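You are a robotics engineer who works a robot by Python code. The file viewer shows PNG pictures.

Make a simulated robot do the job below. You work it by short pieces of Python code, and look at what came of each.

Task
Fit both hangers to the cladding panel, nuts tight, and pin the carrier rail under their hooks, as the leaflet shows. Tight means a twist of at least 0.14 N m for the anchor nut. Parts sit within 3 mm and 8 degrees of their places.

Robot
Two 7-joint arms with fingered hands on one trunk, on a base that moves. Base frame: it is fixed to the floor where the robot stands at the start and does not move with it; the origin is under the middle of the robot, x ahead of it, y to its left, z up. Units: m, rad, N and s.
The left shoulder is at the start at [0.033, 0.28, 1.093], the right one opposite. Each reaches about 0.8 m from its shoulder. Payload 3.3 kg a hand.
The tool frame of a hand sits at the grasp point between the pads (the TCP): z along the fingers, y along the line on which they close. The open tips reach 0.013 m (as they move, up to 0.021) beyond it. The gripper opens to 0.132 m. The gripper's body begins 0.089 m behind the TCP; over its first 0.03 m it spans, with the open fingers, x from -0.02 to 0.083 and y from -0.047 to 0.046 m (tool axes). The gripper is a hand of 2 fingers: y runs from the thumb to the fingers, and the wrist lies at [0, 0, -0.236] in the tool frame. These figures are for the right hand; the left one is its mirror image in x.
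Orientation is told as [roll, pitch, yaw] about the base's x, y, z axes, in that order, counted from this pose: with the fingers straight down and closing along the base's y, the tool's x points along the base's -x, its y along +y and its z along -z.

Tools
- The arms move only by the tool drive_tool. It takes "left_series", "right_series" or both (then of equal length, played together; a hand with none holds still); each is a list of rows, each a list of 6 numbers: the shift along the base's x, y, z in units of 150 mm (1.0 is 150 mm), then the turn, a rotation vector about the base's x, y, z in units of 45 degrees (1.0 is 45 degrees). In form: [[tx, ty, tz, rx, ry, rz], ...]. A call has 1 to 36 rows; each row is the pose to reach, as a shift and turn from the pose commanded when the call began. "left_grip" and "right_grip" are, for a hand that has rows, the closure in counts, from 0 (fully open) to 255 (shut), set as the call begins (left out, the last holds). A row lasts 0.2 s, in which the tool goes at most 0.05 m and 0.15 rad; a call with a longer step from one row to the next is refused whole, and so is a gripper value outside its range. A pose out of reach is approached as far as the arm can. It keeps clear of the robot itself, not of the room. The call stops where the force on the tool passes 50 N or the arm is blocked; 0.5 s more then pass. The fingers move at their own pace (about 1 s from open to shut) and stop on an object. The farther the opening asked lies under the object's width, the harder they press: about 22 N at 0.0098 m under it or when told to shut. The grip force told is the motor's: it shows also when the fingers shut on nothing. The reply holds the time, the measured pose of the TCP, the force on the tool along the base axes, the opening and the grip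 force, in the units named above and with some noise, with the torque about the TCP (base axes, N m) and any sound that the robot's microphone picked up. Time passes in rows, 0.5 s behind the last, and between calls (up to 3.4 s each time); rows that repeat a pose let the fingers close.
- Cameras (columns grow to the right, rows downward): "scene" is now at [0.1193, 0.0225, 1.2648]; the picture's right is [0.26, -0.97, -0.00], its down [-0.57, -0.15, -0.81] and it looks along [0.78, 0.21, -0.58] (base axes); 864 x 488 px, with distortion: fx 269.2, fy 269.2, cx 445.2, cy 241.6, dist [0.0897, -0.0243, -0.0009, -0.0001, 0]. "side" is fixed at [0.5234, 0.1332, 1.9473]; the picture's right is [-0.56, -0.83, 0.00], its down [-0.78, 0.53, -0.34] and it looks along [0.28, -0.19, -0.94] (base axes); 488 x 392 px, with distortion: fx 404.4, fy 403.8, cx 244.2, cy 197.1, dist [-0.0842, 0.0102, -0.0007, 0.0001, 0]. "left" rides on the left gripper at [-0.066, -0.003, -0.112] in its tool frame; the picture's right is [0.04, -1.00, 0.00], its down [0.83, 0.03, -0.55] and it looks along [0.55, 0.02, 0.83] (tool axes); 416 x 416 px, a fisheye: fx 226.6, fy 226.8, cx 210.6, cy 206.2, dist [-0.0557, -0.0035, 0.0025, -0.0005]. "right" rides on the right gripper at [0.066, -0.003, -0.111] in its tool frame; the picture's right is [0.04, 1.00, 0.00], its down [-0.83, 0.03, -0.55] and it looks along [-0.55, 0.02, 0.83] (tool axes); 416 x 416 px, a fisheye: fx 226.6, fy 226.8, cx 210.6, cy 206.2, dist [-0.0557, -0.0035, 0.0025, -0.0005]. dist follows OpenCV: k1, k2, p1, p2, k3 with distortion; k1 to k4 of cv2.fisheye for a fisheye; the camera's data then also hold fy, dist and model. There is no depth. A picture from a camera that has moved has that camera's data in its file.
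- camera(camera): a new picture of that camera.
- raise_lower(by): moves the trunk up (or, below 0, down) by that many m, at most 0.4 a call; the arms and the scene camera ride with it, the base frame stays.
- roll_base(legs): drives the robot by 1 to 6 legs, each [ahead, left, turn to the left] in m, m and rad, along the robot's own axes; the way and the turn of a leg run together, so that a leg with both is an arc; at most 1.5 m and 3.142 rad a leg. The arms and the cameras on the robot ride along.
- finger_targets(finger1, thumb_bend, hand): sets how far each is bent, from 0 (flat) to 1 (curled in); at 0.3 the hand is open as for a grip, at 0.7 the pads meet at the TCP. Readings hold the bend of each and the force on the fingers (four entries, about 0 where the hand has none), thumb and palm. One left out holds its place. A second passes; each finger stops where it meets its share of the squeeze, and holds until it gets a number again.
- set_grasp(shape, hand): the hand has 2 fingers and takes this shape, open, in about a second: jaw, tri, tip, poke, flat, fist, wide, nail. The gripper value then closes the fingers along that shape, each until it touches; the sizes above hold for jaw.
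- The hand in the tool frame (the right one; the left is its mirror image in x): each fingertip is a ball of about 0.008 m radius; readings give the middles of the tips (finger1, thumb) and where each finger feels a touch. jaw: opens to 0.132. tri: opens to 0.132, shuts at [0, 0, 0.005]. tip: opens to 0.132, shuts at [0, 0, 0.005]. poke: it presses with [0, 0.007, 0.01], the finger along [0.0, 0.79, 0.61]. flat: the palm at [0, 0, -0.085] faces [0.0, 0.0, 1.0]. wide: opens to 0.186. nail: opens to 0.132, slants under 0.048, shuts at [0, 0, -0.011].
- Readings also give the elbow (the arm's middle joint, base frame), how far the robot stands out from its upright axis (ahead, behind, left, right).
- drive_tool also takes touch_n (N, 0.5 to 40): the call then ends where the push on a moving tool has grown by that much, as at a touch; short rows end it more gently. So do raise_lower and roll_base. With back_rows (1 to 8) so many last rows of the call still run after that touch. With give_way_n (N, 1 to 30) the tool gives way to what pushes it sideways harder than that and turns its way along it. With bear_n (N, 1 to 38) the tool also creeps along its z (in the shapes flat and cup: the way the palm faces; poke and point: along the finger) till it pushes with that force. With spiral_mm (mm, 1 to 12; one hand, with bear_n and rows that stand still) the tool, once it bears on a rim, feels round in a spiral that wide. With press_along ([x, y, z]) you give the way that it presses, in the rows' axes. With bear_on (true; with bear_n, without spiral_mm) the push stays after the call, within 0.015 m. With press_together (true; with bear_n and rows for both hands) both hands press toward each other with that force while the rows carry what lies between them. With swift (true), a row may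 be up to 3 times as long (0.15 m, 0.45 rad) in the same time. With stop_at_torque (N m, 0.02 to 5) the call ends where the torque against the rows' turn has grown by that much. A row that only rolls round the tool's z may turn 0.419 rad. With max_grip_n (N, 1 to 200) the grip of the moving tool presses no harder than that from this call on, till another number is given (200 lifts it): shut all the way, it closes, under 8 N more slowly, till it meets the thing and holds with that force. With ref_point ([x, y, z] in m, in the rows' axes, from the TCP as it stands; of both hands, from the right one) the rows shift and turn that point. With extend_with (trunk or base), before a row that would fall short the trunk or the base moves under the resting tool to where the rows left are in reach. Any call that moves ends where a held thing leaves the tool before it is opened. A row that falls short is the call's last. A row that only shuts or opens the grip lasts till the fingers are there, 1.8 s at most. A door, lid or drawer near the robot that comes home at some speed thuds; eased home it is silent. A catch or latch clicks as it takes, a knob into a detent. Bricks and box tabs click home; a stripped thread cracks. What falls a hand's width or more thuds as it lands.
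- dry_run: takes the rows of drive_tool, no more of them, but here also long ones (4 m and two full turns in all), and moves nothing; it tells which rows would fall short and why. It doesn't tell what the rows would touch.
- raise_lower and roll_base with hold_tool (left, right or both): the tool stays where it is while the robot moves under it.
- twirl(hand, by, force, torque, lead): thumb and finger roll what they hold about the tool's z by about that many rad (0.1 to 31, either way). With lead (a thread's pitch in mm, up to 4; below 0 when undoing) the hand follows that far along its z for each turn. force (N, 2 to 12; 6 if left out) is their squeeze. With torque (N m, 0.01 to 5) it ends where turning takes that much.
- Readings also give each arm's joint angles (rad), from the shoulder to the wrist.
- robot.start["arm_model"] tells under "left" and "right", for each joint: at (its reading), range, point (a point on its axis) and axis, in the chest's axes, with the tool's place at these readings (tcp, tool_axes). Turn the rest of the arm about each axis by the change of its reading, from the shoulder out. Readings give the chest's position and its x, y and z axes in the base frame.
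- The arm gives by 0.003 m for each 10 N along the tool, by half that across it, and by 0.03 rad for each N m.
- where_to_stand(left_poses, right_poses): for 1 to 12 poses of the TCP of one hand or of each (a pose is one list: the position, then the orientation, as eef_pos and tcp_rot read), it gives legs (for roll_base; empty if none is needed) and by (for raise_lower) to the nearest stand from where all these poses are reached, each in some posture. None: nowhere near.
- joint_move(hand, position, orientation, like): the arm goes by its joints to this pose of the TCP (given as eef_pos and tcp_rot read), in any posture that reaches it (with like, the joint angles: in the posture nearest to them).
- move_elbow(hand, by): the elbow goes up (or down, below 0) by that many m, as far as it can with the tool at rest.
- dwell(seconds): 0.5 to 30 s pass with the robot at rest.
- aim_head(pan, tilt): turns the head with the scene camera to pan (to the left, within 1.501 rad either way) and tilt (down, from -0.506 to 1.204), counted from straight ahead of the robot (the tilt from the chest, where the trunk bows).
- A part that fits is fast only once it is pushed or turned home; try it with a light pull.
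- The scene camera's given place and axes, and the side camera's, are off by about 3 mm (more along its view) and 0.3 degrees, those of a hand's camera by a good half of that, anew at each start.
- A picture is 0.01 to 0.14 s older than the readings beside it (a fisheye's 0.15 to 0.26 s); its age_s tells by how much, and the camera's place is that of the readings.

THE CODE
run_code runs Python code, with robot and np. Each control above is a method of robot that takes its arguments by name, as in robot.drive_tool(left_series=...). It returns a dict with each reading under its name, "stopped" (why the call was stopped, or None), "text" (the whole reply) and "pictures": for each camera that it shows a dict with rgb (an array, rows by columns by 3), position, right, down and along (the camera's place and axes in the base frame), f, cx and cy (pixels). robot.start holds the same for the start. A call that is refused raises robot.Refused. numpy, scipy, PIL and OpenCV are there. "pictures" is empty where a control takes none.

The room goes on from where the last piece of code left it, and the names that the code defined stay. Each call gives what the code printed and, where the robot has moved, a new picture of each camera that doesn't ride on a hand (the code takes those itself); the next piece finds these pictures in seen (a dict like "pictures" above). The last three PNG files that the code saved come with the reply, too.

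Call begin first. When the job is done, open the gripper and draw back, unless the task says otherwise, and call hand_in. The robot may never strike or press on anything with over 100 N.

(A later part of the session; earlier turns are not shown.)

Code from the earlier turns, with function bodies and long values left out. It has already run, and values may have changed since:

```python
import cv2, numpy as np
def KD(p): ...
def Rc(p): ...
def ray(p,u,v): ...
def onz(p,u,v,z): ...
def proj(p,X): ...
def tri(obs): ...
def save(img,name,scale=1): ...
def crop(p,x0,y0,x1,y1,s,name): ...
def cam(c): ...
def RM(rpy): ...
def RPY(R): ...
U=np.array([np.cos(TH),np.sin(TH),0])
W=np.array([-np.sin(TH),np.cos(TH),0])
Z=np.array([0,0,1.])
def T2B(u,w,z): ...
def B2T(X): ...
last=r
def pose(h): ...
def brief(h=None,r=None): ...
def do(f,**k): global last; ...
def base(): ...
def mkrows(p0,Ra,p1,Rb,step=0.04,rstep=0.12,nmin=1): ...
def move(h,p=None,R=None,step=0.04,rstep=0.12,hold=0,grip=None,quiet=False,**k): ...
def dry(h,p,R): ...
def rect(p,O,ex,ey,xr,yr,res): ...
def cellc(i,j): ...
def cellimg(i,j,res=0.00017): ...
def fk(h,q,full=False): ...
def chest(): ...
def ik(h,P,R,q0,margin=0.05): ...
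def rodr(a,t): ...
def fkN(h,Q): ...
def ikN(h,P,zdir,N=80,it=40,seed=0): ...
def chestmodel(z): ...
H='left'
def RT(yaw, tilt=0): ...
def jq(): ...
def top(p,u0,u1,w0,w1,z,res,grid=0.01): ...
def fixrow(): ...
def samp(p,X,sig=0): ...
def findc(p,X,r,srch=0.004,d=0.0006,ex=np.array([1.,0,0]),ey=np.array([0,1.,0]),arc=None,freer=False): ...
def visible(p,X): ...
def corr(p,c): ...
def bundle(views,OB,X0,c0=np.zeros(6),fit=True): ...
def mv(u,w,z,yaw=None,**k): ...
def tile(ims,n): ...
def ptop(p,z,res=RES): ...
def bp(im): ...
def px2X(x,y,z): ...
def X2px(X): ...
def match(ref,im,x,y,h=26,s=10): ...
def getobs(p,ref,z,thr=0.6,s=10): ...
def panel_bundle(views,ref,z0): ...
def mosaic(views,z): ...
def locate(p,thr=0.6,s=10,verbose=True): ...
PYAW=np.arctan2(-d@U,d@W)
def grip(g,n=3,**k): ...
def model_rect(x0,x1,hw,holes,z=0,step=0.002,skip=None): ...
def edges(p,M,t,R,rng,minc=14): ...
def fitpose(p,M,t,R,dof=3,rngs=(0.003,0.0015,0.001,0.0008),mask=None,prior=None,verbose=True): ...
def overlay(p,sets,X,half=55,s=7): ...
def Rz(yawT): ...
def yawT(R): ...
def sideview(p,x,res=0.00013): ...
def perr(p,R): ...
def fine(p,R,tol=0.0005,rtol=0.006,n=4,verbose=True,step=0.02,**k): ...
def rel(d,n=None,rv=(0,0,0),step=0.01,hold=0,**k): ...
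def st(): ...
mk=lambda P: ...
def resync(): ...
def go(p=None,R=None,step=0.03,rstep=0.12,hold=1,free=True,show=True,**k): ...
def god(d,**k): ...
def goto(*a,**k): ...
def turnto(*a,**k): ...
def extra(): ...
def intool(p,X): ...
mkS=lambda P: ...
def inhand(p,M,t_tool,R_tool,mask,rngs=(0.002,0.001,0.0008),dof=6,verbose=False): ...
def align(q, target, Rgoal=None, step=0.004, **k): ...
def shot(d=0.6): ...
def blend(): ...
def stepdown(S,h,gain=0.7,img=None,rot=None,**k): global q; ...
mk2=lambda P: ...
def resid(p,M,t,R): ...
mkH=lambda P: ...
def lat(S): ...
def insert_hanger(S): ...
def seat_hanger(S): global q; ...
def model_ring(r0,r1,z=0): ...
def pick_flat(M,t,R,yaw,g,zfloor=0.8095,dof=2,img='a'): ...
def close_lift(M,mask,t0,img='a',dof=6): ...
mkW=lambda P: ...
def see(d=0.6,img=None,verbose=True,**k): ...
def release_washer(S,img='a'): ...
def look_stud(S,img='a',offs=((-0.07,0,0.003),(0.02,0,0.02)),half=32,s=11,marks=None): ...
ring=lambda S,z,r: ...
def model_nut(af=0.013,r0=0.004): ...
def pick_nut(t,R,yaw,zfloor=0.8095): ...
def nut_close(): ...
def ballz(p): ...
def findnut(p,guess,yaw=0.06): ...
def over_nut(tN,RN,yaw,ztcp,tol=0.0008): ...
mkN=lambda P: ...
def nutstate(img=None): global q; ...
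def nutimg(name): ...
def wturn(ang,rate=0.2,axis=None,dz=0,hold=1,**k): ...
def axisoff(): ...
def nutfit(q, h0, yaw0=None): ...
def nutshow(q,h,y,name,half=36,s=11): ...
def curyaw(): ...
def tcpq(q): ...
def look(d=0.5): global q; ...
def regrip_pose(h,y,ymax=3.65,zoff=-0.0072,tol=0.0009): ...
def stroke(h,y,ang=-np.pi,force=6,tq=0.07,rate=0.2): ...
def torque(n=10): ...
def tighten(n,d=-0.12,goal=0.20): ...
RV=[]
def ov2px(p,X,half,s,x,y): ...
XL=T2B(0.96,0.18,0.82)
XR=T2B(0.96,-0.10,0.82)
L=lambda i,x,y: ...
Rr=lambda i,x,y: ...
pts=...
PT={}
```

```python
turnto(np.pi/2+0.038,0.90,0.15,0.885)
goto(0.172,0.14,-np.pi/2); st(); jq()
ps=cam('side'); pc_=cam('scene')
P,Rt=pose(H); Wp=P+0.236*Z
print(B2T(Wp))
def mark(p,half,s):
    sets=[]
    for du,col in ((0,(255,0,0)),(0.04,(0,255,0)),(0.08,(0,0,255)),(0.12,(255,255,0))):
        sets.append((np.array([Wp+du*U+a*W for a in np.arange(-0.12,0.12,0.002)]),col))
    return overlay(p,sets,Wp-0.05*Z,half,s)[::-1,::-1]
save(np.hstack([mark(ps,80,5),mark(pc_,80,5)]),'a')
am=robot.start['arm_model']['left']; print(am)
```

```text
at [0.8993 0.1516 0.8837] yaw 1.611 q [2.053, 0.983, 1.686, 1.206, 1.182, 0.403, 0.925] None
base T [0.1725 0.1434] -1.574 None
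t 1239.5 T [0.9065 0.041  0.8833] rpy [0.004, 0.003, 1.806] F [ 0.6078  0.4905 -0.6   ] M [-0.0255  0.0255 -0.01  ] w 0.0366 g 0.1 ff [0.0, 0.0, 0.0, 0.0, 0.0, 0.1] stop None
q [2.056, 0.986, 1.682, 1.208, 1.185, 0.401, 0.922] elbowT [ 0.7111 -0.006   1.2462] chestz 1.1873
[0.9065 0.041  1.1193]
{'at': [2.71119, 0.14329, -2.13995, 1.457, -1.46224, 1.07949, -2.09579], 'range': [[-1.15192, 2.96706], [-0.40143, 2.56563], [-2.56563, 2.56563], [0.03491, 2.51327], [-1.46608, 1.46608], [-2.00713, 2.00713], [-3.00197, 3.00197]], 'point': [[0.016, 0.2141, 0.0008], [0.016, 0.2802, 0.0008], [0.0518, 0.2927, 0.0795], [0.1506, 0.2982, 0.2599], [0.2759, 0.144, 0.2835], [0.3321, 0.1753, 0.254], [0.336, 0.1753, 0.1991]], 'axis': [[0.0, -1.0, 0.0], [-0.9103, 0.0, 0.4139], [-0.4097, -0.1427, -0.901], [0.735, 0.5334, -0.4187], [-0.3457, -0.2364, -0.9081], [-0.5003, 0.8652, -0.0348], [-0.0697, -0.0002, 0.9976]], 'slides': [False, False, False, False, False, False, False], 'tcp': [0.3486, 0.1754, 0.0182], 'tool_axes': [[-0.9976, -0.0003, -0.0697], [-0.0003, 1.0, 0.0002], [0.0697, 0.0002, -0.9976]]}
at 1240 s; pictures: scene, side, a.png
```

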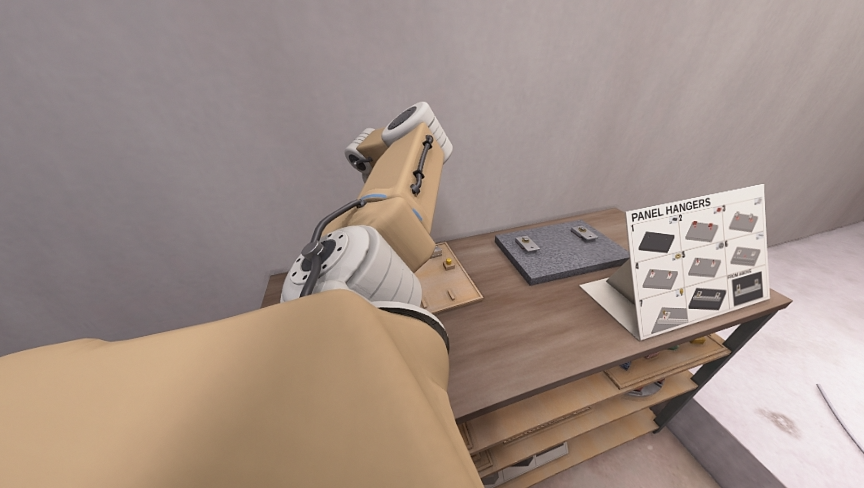

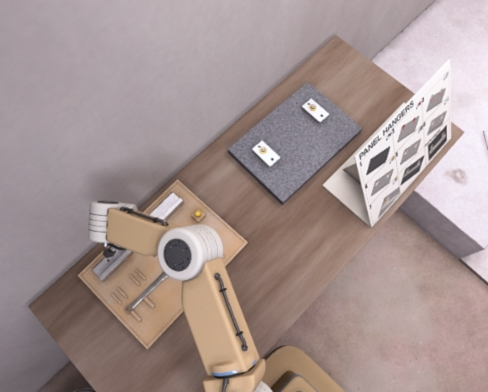

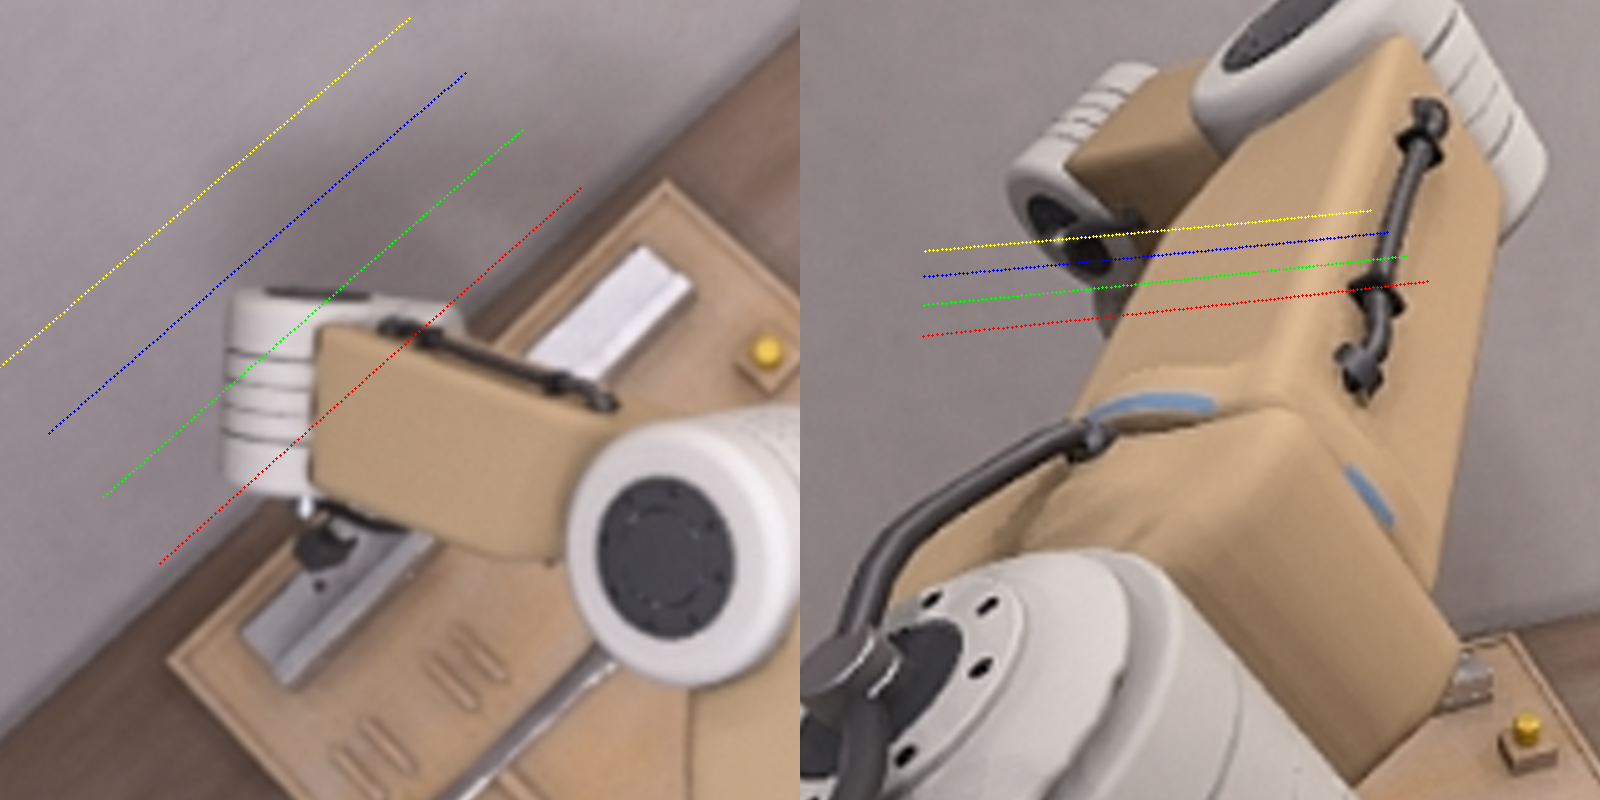

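```python
def railmodel(th=0.012,H_=0.026,lg=0.009,wd=0.048,hx=0.0345,L_=0.16):
    P=[];N=[]
    for y in np.arange(-0.155,0.156,0.005):
        P+= [[0,y,H_],[wd,y,lg]]; N+=[[-1,0,0],[1,0,0]]
    for s in (1,-1):
        for x in np.arange(0.002,0.0101,0.001): P.append([x,s*L_,H_]);N.append([0,s,0])
        for x in np.arange(0.022,0.0461,0.0015): P.append([x,s*L_,lg]);N.append([0,s,0])
    for a in np.arange(0,6.28,0.25): P.append([hx+0.004*np.cos(a),0.11+0.004*np.sin(a),lg]);N.append([-np.cos(a),-np.sin(a),0])
    return np.array(P),np.array(N,float)
RAIL=railmodel()
tRl=T2B(0.937,0.038,0.8098); RRl=Rz(0.038)
p=RV[3]; d=ray(p,346.5,233); P,Rt=p['tcp']; c=np.array(p['position']); X=c+d*((P-c)@Rt[:,0])/(d@Rt[:,0]); print('knuckle',Rt.T@(X-P))
go(T2B(0.925,0.039,0.875),R=RT(np.pi/2+0.038),step=0.01,left_grip=190,touch_n=5)
p=shot(); RV.append(p)
def railimg(p,t,R,s=3,more=[]):
    im=cv2.resize(p['rgb'],None,fx=s,fy=s,interpolation=cv2.INTER_CUBIC)
    for Pm,col in [(RAIL[0]@R.T+t,(255,0,0))]+more:
        for a,b in proj(p,Pm): cv2.circle(im,(int(round((a+.5)*s-.5)),int(round((b+.5)*s-.5))),1,col,-1)
    return im[::-1,::-1].copy()
save(railimg(p,tRl,RRl),'a')
```

```text
knuckle [ 0.     -0.0692 -0.0399]
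t 1240.9 T [0.9251 0.037  0.8775] rpy [-0.004, 0.001, 1.805] F [ 0.314  -0.4706 -0.7   ] M [-0.002  -0.0098 -0.01  ] w 0.0335 g 0.2 ff [0.0, 0.1, 0.0, 0.1, 0.0, 0.0] stop None
at 1241 s; pictures: scene, side, a.png
```

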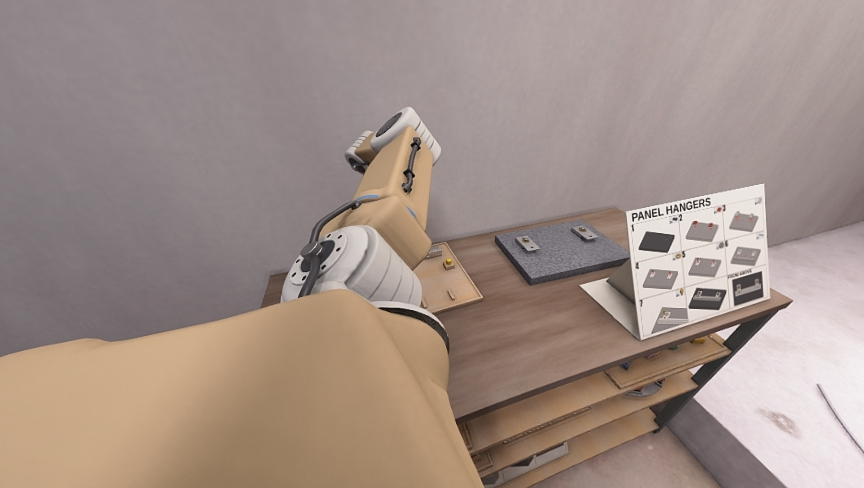

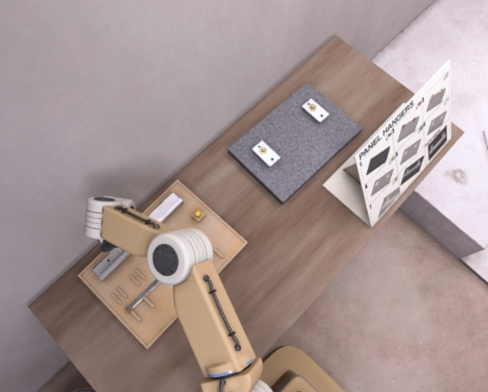

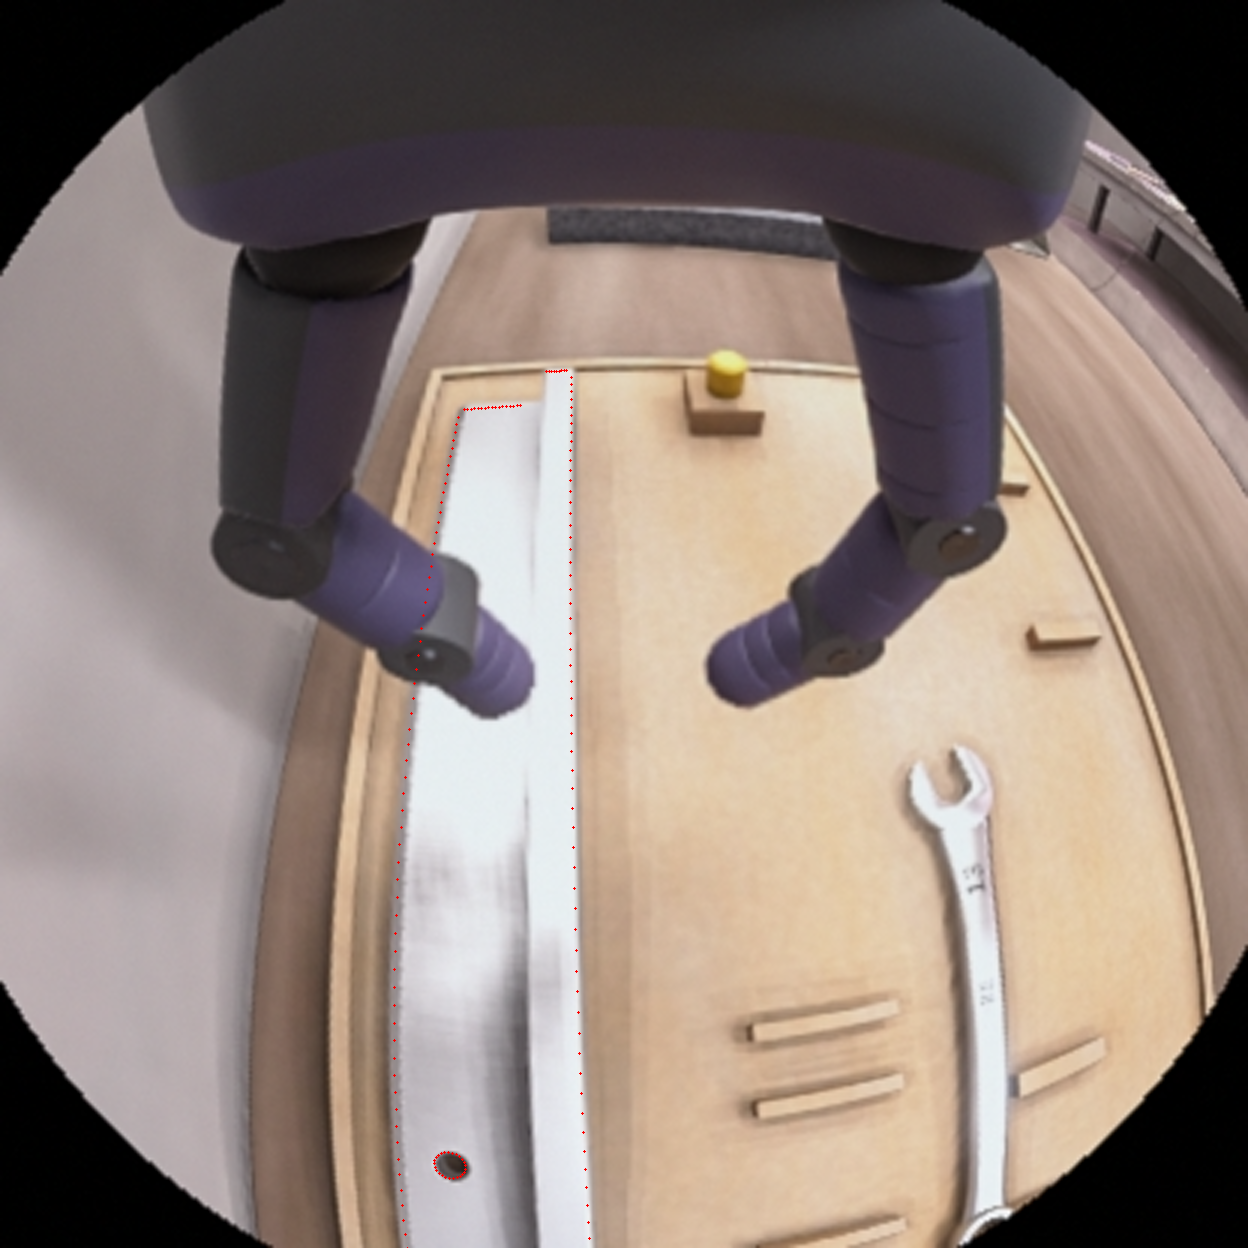

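```python
def mkR(P): 
    return ~(((P[:,0]>0.02)&(P[:,1]>-0.09)&(P[:,1]<0.01))|(P[:,1]>0.12))
def fitrail(p,t,R,dof=3,rngs=(0.0015,0.001,0.0008),mask=mkR,verbose=True):
    def m(P):
        uv=proj(p,P@R.T+t); return mask(P)&(uv[:,1]<412)&(np.hypot(uv[:,0]-210.6,uv[:,1]-206.2)<215)
    return fitpose(p,RAIL,t,R,dof,rngs=rngs,mask=m,verbose=verbose)
tRl,RRl=fitrail(p,tRl,RRl)
G=tRl+RRl@np.array([0.006,0,0.0235]); print('grasp',B2T(G))
go(G+0.025*Z,step=0.006,left_grip=200,touch_n=4)
p=shot(); tRl,RRl=fitrail(p,tRl,RRl,mask=lambda P:~(((P[:,0]>0.02)&(P[:,1]>-0.07)&(P[:,1]<0.02))))
print(last['left_fingertips'],B2T(p['tcp'][0]))
save(railimg(p,tRl,RRl),'a')
```

```text
fit n 124 med px 0.40 T [0.9363 0.0377 0.8098] rpy_T [0.     0.     0.0385]
grasp [0.9423 0.038  0.8333]
t 1243.5 T [0.9427 0.0355 0.858 ] rpy [-0.006, 0.001, 1.805] F [-0.9221  0.9998 -0.2   ] M [-0.0137  0.0333  0.02  ] w 0.0286 g 0.1 ff [0.1, 0.1, 0.0, 0.1, 0.0, 0.0] stop None
fit n 112 med px 0.34 T [0.9366 0.0371 0.8098] rpy_T [0.     0.     0.0385]
[[-0.0003, 0.0226, 0.0048], [-0.0006, -0.0234, 0.0054]] [0.9426 0.0343 0.8584]
at 1244 s; pictures: scene, side, a.png
```

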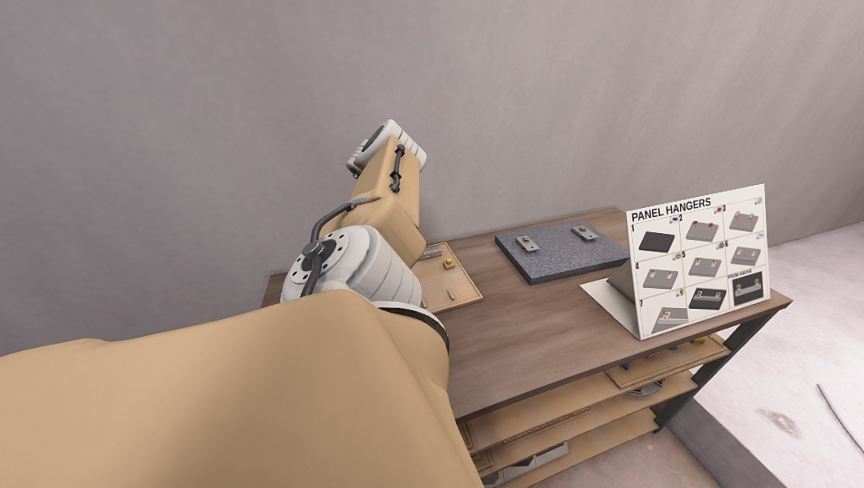

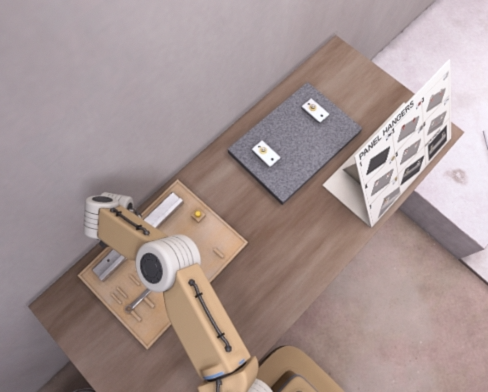

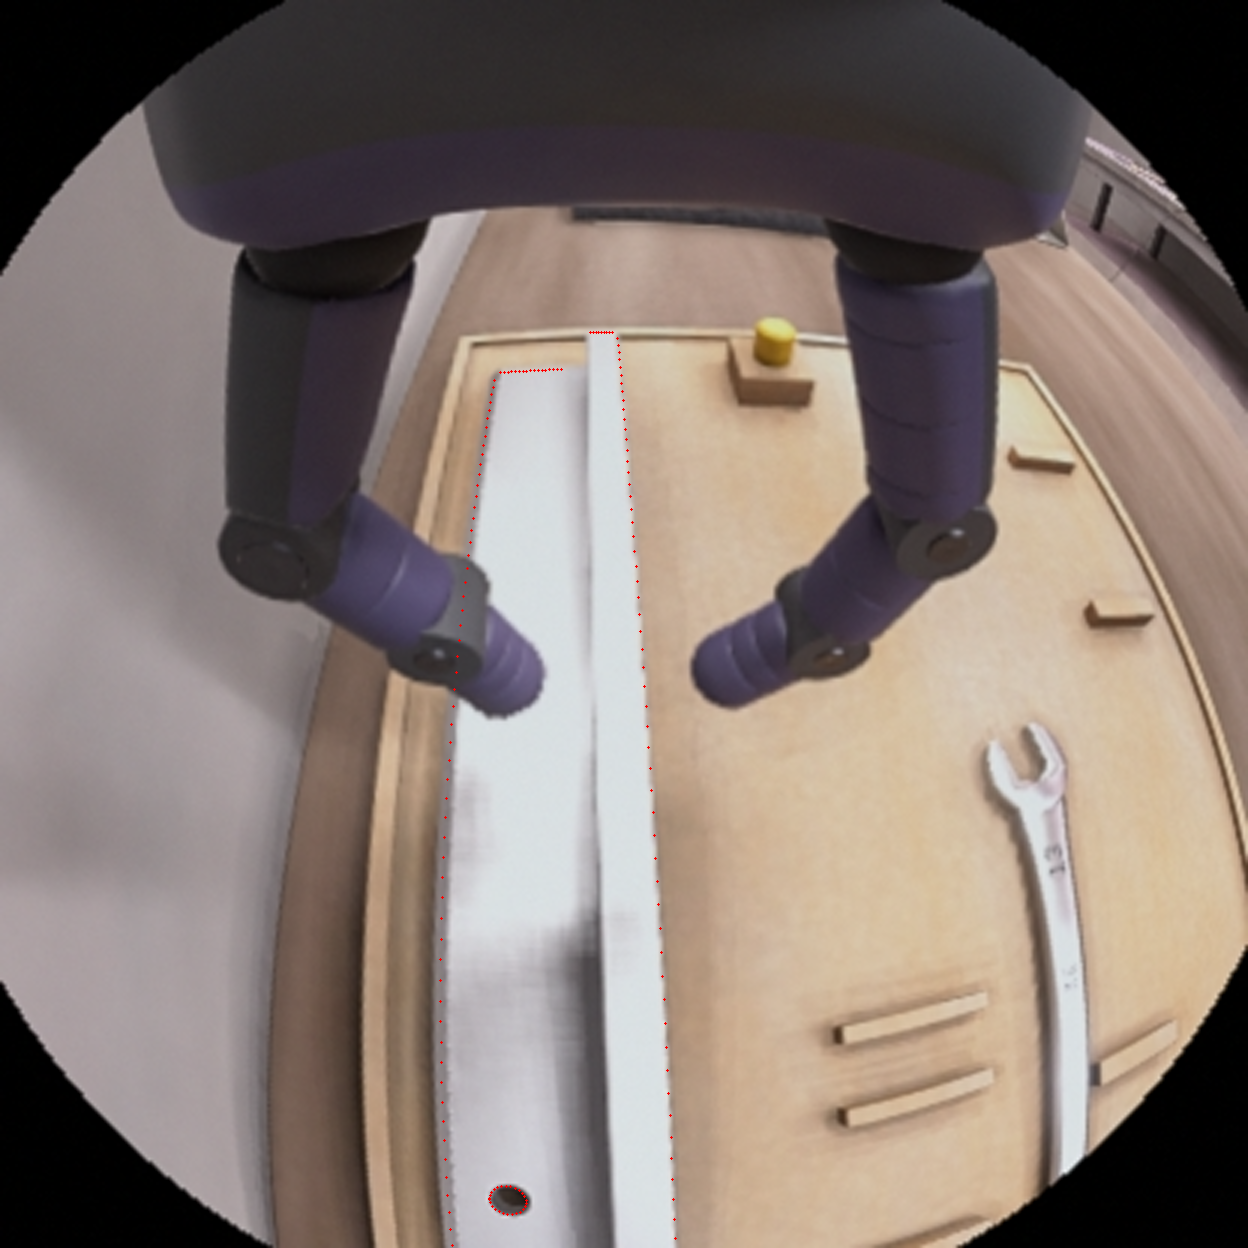

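```python
mkR2=lambda P:~(((P[:,0]>0.02)&(P[:,1]>-0.05)&(P[:,1]<0.025))|((P[:,0]<0.02)&(P[:,1]>-0.03)&(P[:,1]<0.02)))
for i in range(5):
    G=tRl+RRl@np.array([0.006,0,0.0242])
    tips=np.mean(last['left_fingertips'],0); tips[2]=0
    e=G-(p['tcp'][0]+p['tcp'][1]@tips); print('off',B2T(e)*1e3)
    if i>1 and np.abs(e).max()<0.0007: break
    if i==0: e[2]+=0.006
    r=god(e*(1 if i<2 else 0.7),R=RT(np.pi/2+yawT(RRl)),step=0.004,touch_n=3,show=False)
    if r['stopped']: print(r['stopped'])
    p=shot(); tRl,RRl=fitrail(p,tRl,RRl,mask=mkR2,verbose=False)
st(); print(B2T(tRl))
save(railimg(p,tRl,RRl),'a')
```

```text
off [ -0.4218   2.5939 -24.4465]
off [-1.4813  0.5229 -5.8238]
off [ 2.248  -0.9372 -1.2648]
off [-1.1165 -0.7911 -0.4994]
off [ 0.1758  0.669  -0.0223]
t 1250.4 T [0.9418 0.0368 0.8335] rpy [-0.003, 0.0, 1.804] F [-0.549  -0.1963  0.8   ] M [0.0078 0.0392 0.02  ] w 0.0286 g 0.1 ff [0.0, 0.0, 0.0, 0.0, 0.0, 0.0] stop None
[0.9365 0.0376 0.8098]
at 1250 s; pictures: scene, side, a.png
```

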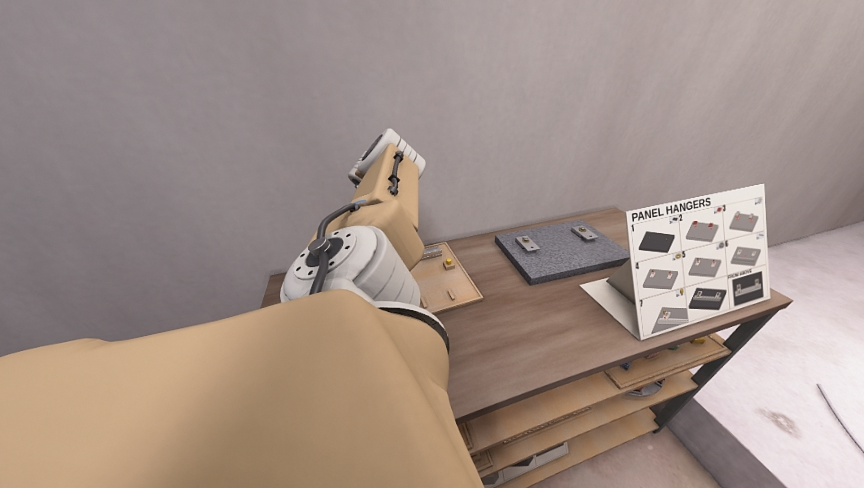

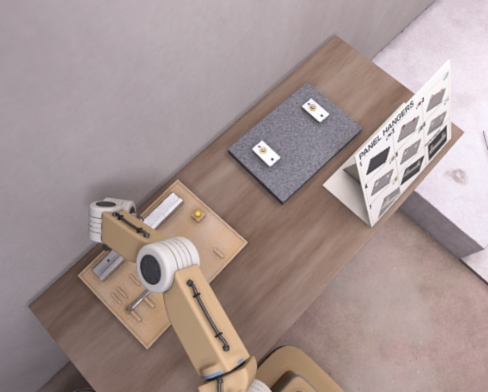

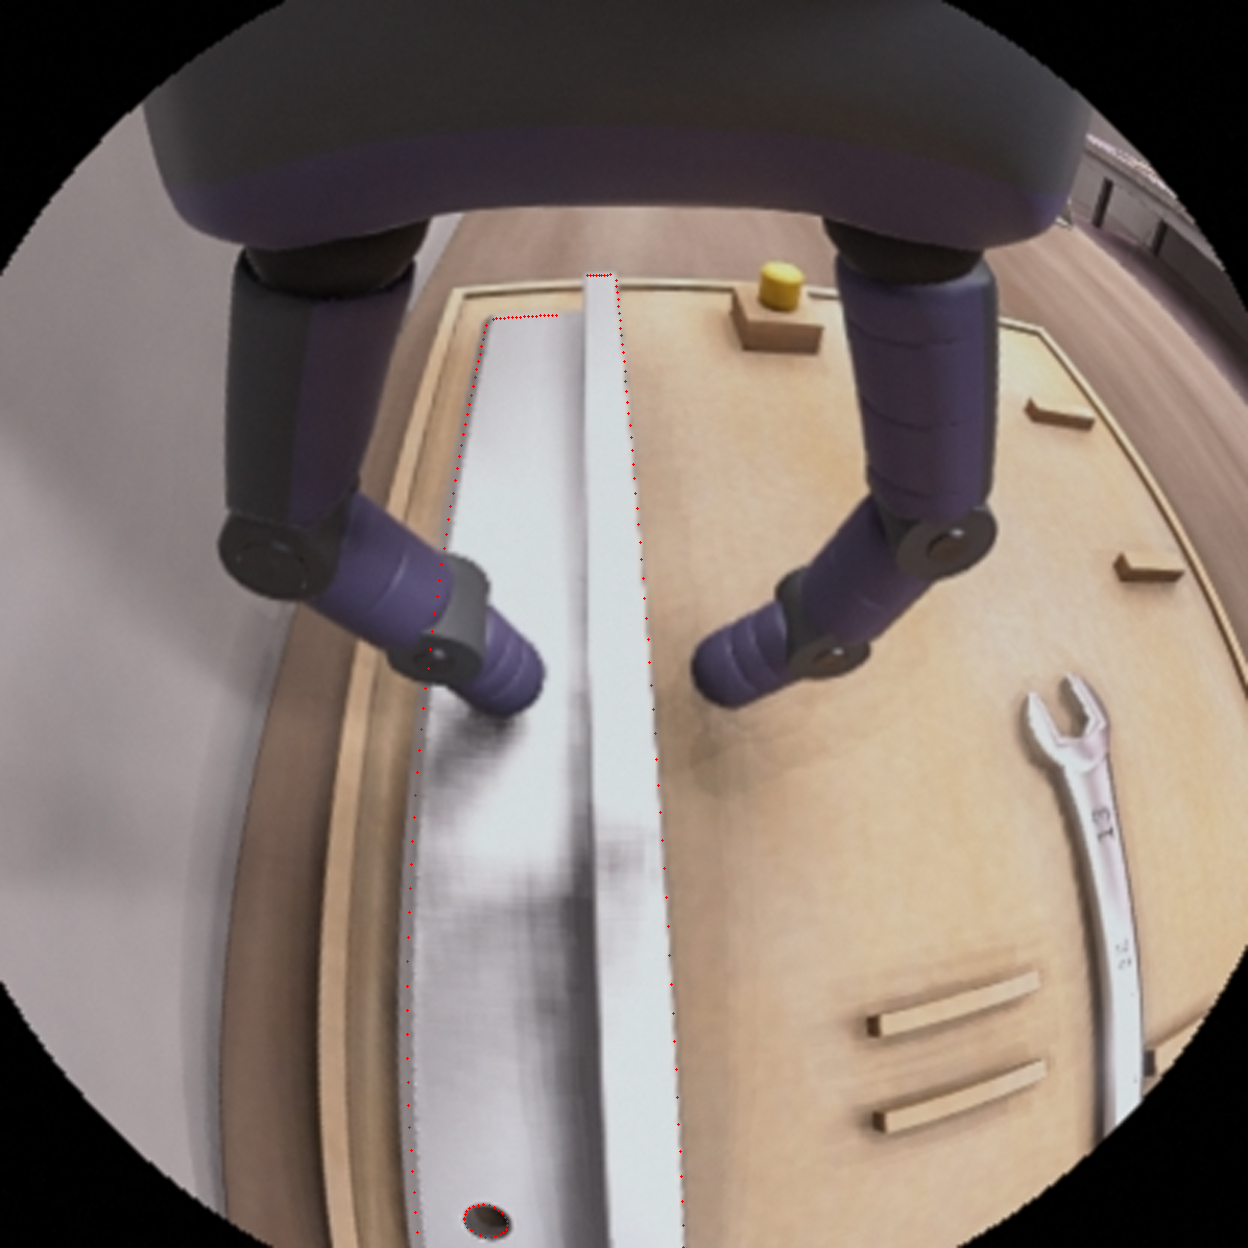

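```python
god(0*Z,hold=8,left_grip=255,max_grip_n=200)
print(last['left_fingertips'])
p=shot(); t,R=fitrail(p,tRl,RRl,mask=mkR2)
P,Rt=p['tcp']; ttR=Rt.T@(t-P); RtR=Rt.T@R; print(ttR*1e3)
god(0.008*Z,step=0.002)
p=shot(); P,Rt=p['tcp']; t,R=fitrail(p,P+Rt@ttR,Rt@RtR,dof=6,mask=mkR2,rngs=(0.003,0.0015,0.001)); print(Rt.T@(t-P)*1e3,last['left_fingertips'])
print(torque(4))
save(railimg(p,t,R),'a')
```

```text
t 1254.0 T [0.9419 0.0367 0.833 ] rpy [-0.002, 0.0, 1.804] F [0.8824 0.3337 0.2   ] M [-0.0235 -0.0157  0.    ] w 0.0083 g 21.9 ff [18.6, 0.0, 0.0, 0.1, 19.2, 0.1] stop None
[[-0.0004, 0.0109, 0.0054], [0.0, -0.0122, 0.0041]]
fit n 118 med px 0.42 T [0.9363 0.0375 0.8098] rpy_T [0.     0.     0.0374]
[-1.1295  5.5304 23.708 ]
t 1256.4 T [0.9396 0.0363 0.8431] rpy [0.0, 0.0, 1.804] F [-0.2157 -0.0589 -6.    ] M [-0.0432  0.0392  0.02  ] w 0.0084 g 22.1 ff [19.1, 0.0, 0.0, 0.0, 19.5, 0.0] stop None
fit n 121 med px 0.24 T [0.9326 0.0381 0.8241] rpy_T [-0.0052  0.144   0.0359]
[-0.7089  8.2967 19.4459] [[-0.0001, 0.0108, 0.0053], [0.0, -0.0122, 0.0041]]
(array([-0.0191,  0.0701,  0.015 ]), np.float64(0.0075), array([-0.0245, -0.1226, -6.    ]))
at 1259 s; pictures: scene, side, a.png
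```

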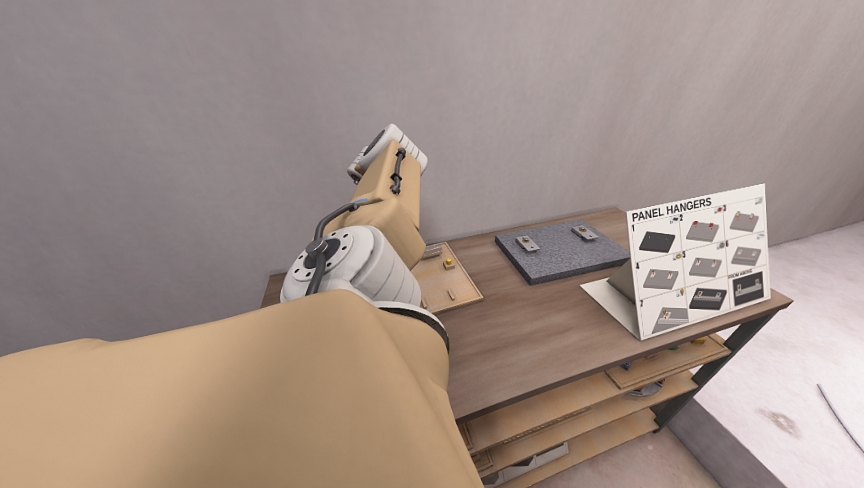

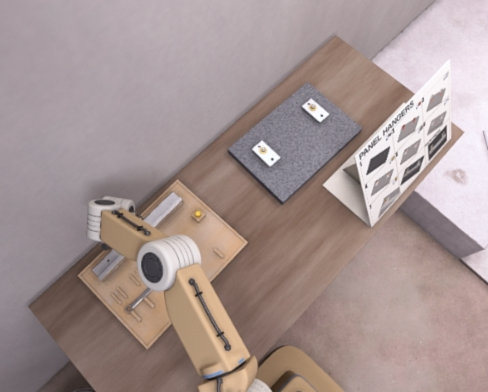

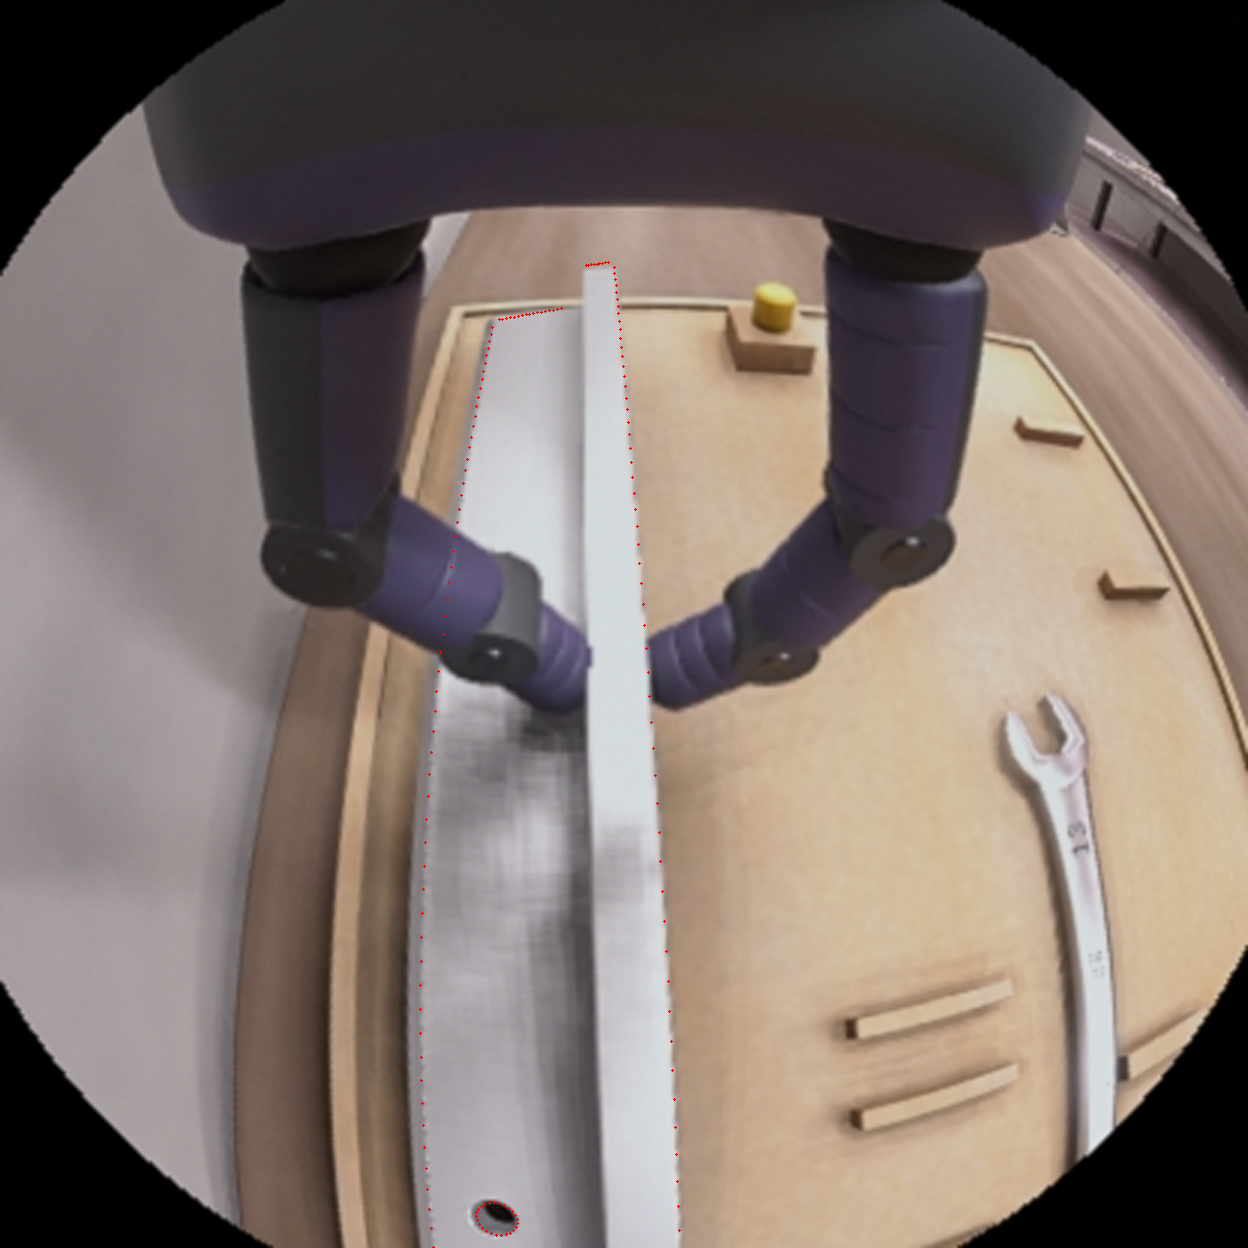

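```python
ttR=Rt.T@(t-P); RtR=Rt.T@R
ps_=[p]
for i in range(3):
    p=shot(2.5); ps_.append(p); P,Rt=p['tcp']; t,R=fitrail(p,P+Rt@ttR,Rt@RtR,dof=6,mask=mkR2,rngs=(0.002,0.001,0.0008)); print(Rt.T@(t-P)*1e3,last['left_width'],last['left_wrist_force'])
def crop(p,x0,x1,y0,y1,s): return cv2.resize(p['rgb'][::-1,::-1][y0:y1,x0:x1],None,fx=s,fy=s,interpolation=cv2.INTER_CUBIC)
save(np.vstack([np.hstack([crop(k,150,230,70,130,5) for k in ps_]),np.hstack([crop(k,150,230,190,250,5) for k in ps_]),np.hstack([crop(k,150,230,356,416,5) for k in ps_])]),'a')
```

```text
fit n 120 med px 0.22 T [0.9324 0.0377 0.825 ] rpy_T [0.0007 0.155  0.0373]
[-0.3722  8.4991 18.5693] 0.0084 [-1.2, -0.1, -5.9]
fit n 120 med px 0.22 T [0.9324 0.0378 0.8248] rpy_T [-0.0005  0.1533  0.037 ]
[-0.4651  8.4837 18.7573] 0.0084 [0.3, -0.9, -5.9]
fit n 120 med px 0.21 T [0.9324 0.0378 0.825 ] rpy_T [0.0005 0.1553 0.0371]
[-0.3917  8.516  18.5691] 0.0084 [-0.1, 0.5, -4.9]
at 1267 s; pictures: scene, side, a.png
```

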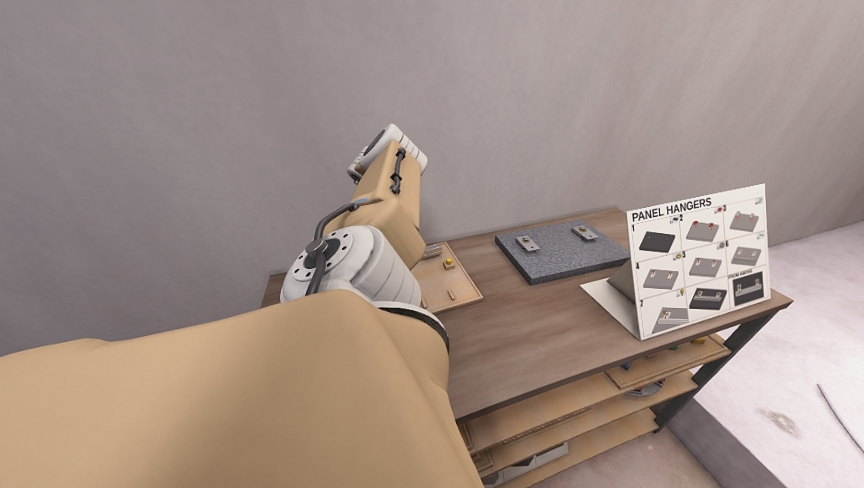

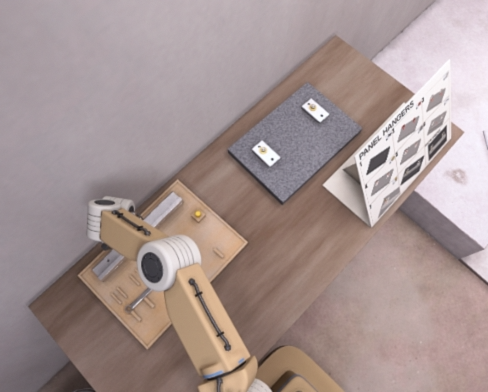

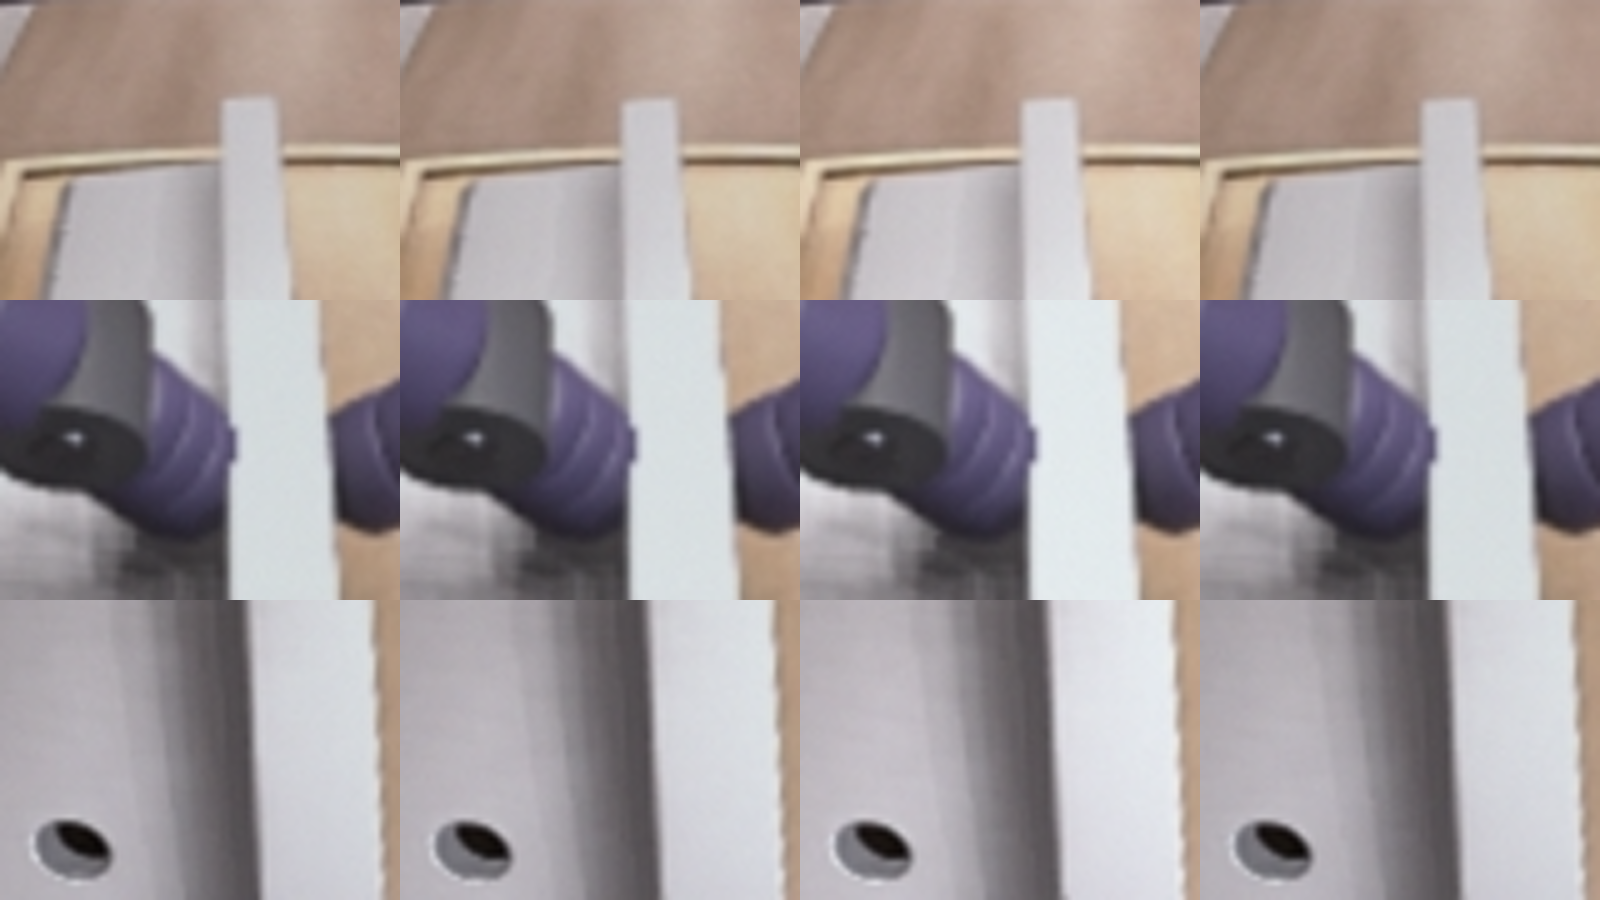

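```python
ttR=Rt.T@(t-P); RtR=Rt.T@R
def railcheck(img=None):
    global p,ttR,RtR
    p=shot(); P,Rt=p['tcp']; t,R=fitrail(p,P+Rt@ttR,Rt@RtR,dof=6,mask=mkR2,rngs=(0.003,0.0015,0.0008)); ttR=Rt.T@(t-P); RtR=Rt.T@R
    print('in tool',np.round(ttR*1e3,1),last['left_width'],last['left_wrist_force'])
    if img: save(railimg(p,t,R,2),img)
    return t,R
god(0.03*Z-0.012*U,step=0.005)
god(0.035*Z-0.02*U,step=0.007)
t,R=railcheck()
go(T2B(0.80,0.03,0.908),R=RT(np.pi/2+PYAW),step=0.01)
t,R=railcheck('a'); jq()
```

```text
t 1269.0 T [0.9302 0.038  0.8723] rpy [0.0, 0.0, 1.804] F [ 0.0196  0.0981 -6.1   ] M [0.0019 0.0608 0.03  ] w 0.0084 g 21.6 ff [19.1, 0.1, 0.0, 0.0, 19.5, 0.1] stop None
t 1270.6 T [0.9096 0.0381 0.9076] rpy [-0.001, -0.001, 1.802] F [-0.3333 -0.1374 -5.9   ] M [-0.0059  0.0726 -0.01  ] w 0.0084 g 21.7 ff [19.1, 0.0, 0.0, 0.0, 19.6, 0.0] stop None
fit n 119 med px 0.24 T [0.902  0.0376 0.8851] rpy_T [-0.0061  0.1325  0.033 ]
in tool [-0.9  8.2 21.7] 0.0084 [0.4, 0.4, -5.5]
t 1274.0 T [0.7987 0.0285 0.9086] rpy [0.003, -0.005, 1.733] F [-0.8237 -0.0395 -5.4   ] M [0.0019 0.1118 0.01  ] w 0.0084 g 22.3 ff [19.1, 0.0, 0.0, 0.0, 19.7, 0.1] stop None
fit n 120 med px 0.26 T [0.7921 0.0284 0.8868] rpy_T [-0.0102  0.1402 -0.0306]
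in tool [-1.   8.3 22.1] 0.0084 [-0.2, 0.8, -5.3]
q [1.981, 0.609, 1.585, 1.885, 1.243, 0.22, 0.581] elbowT [ 0.6417 -0.0914  1.2736] chestz 1.1888
at 1275 s; pictures: scene, side, a.png
```

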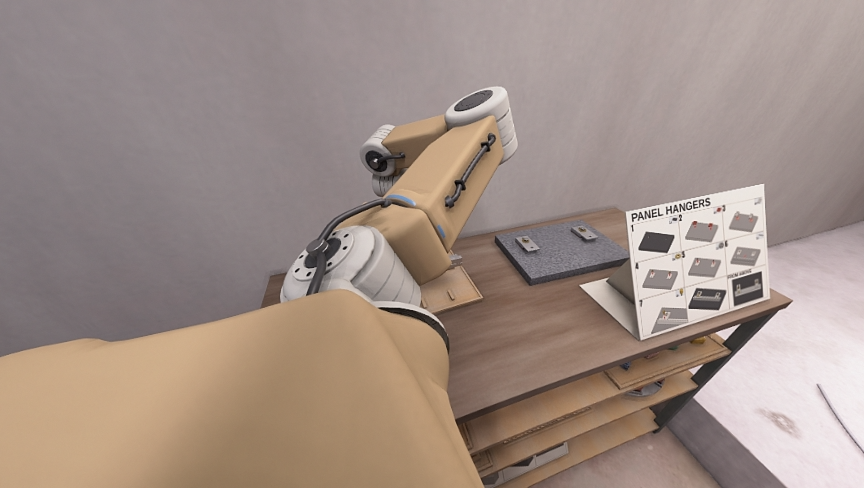

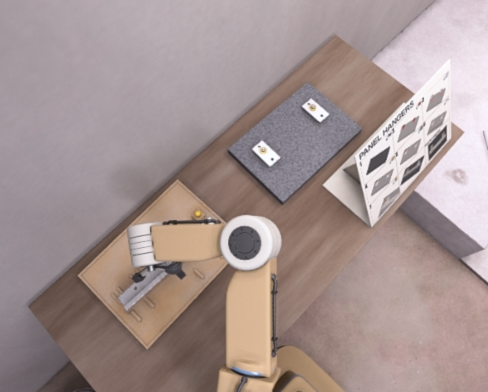

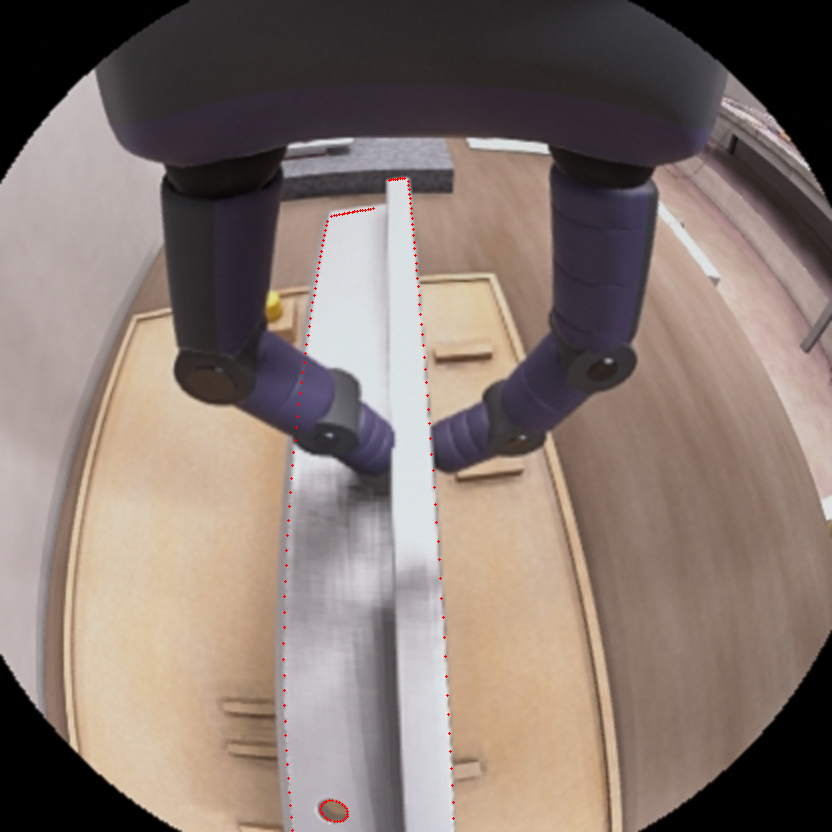

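```python
goto(0.168,-0.10,-np.pi/2); t,R=railcheck()
goto(0.163,-0.35,-np.pi/2); t,R=railcheck('a'); st(); jq()
```

```text
base T [ 0.1674 -0.1042] -1.5690000000000002 None
fit n 115 med px 0.23 T [ 0.7899 -0.2137  0.8876] rpy_T [-0.0168  0.1435 -0.0305]
in tool [-1.   8.4 22.1] 0.0084 [-0.3, 0.8, -5.4]
base T [ 0.1635 -0.3526] -1.576 None
fit n 117 med px 0.21 T [ 0.7832 -0.4682  0.8866] rpy_T [-0.009  0.151 -0.033]
in tool [-0.8  8.4 21.6] 0.0084 [0.0, 0.4, -6.1]
t 1281.2 T [ 0.7915 -0.4698  0.909 ] rpy [-0.002, -0.002, 1.73] F [ 0.0783  0.3923 -6.1   ] M [-0.004   0.0824 -0.02  ] w 0.0084 g 21.7 ff [19.0, 0.0, 0.0, 0.0, 19.7, 0.1] stop None
q [1.981, 0.609, 1.585, 1.885, 1.243, 0.22, 0.581] elbowT [ 0.635  -0.5869  1.2715] chestz 1.1894
at 1281 s; pictures: scene, side, a.png
```

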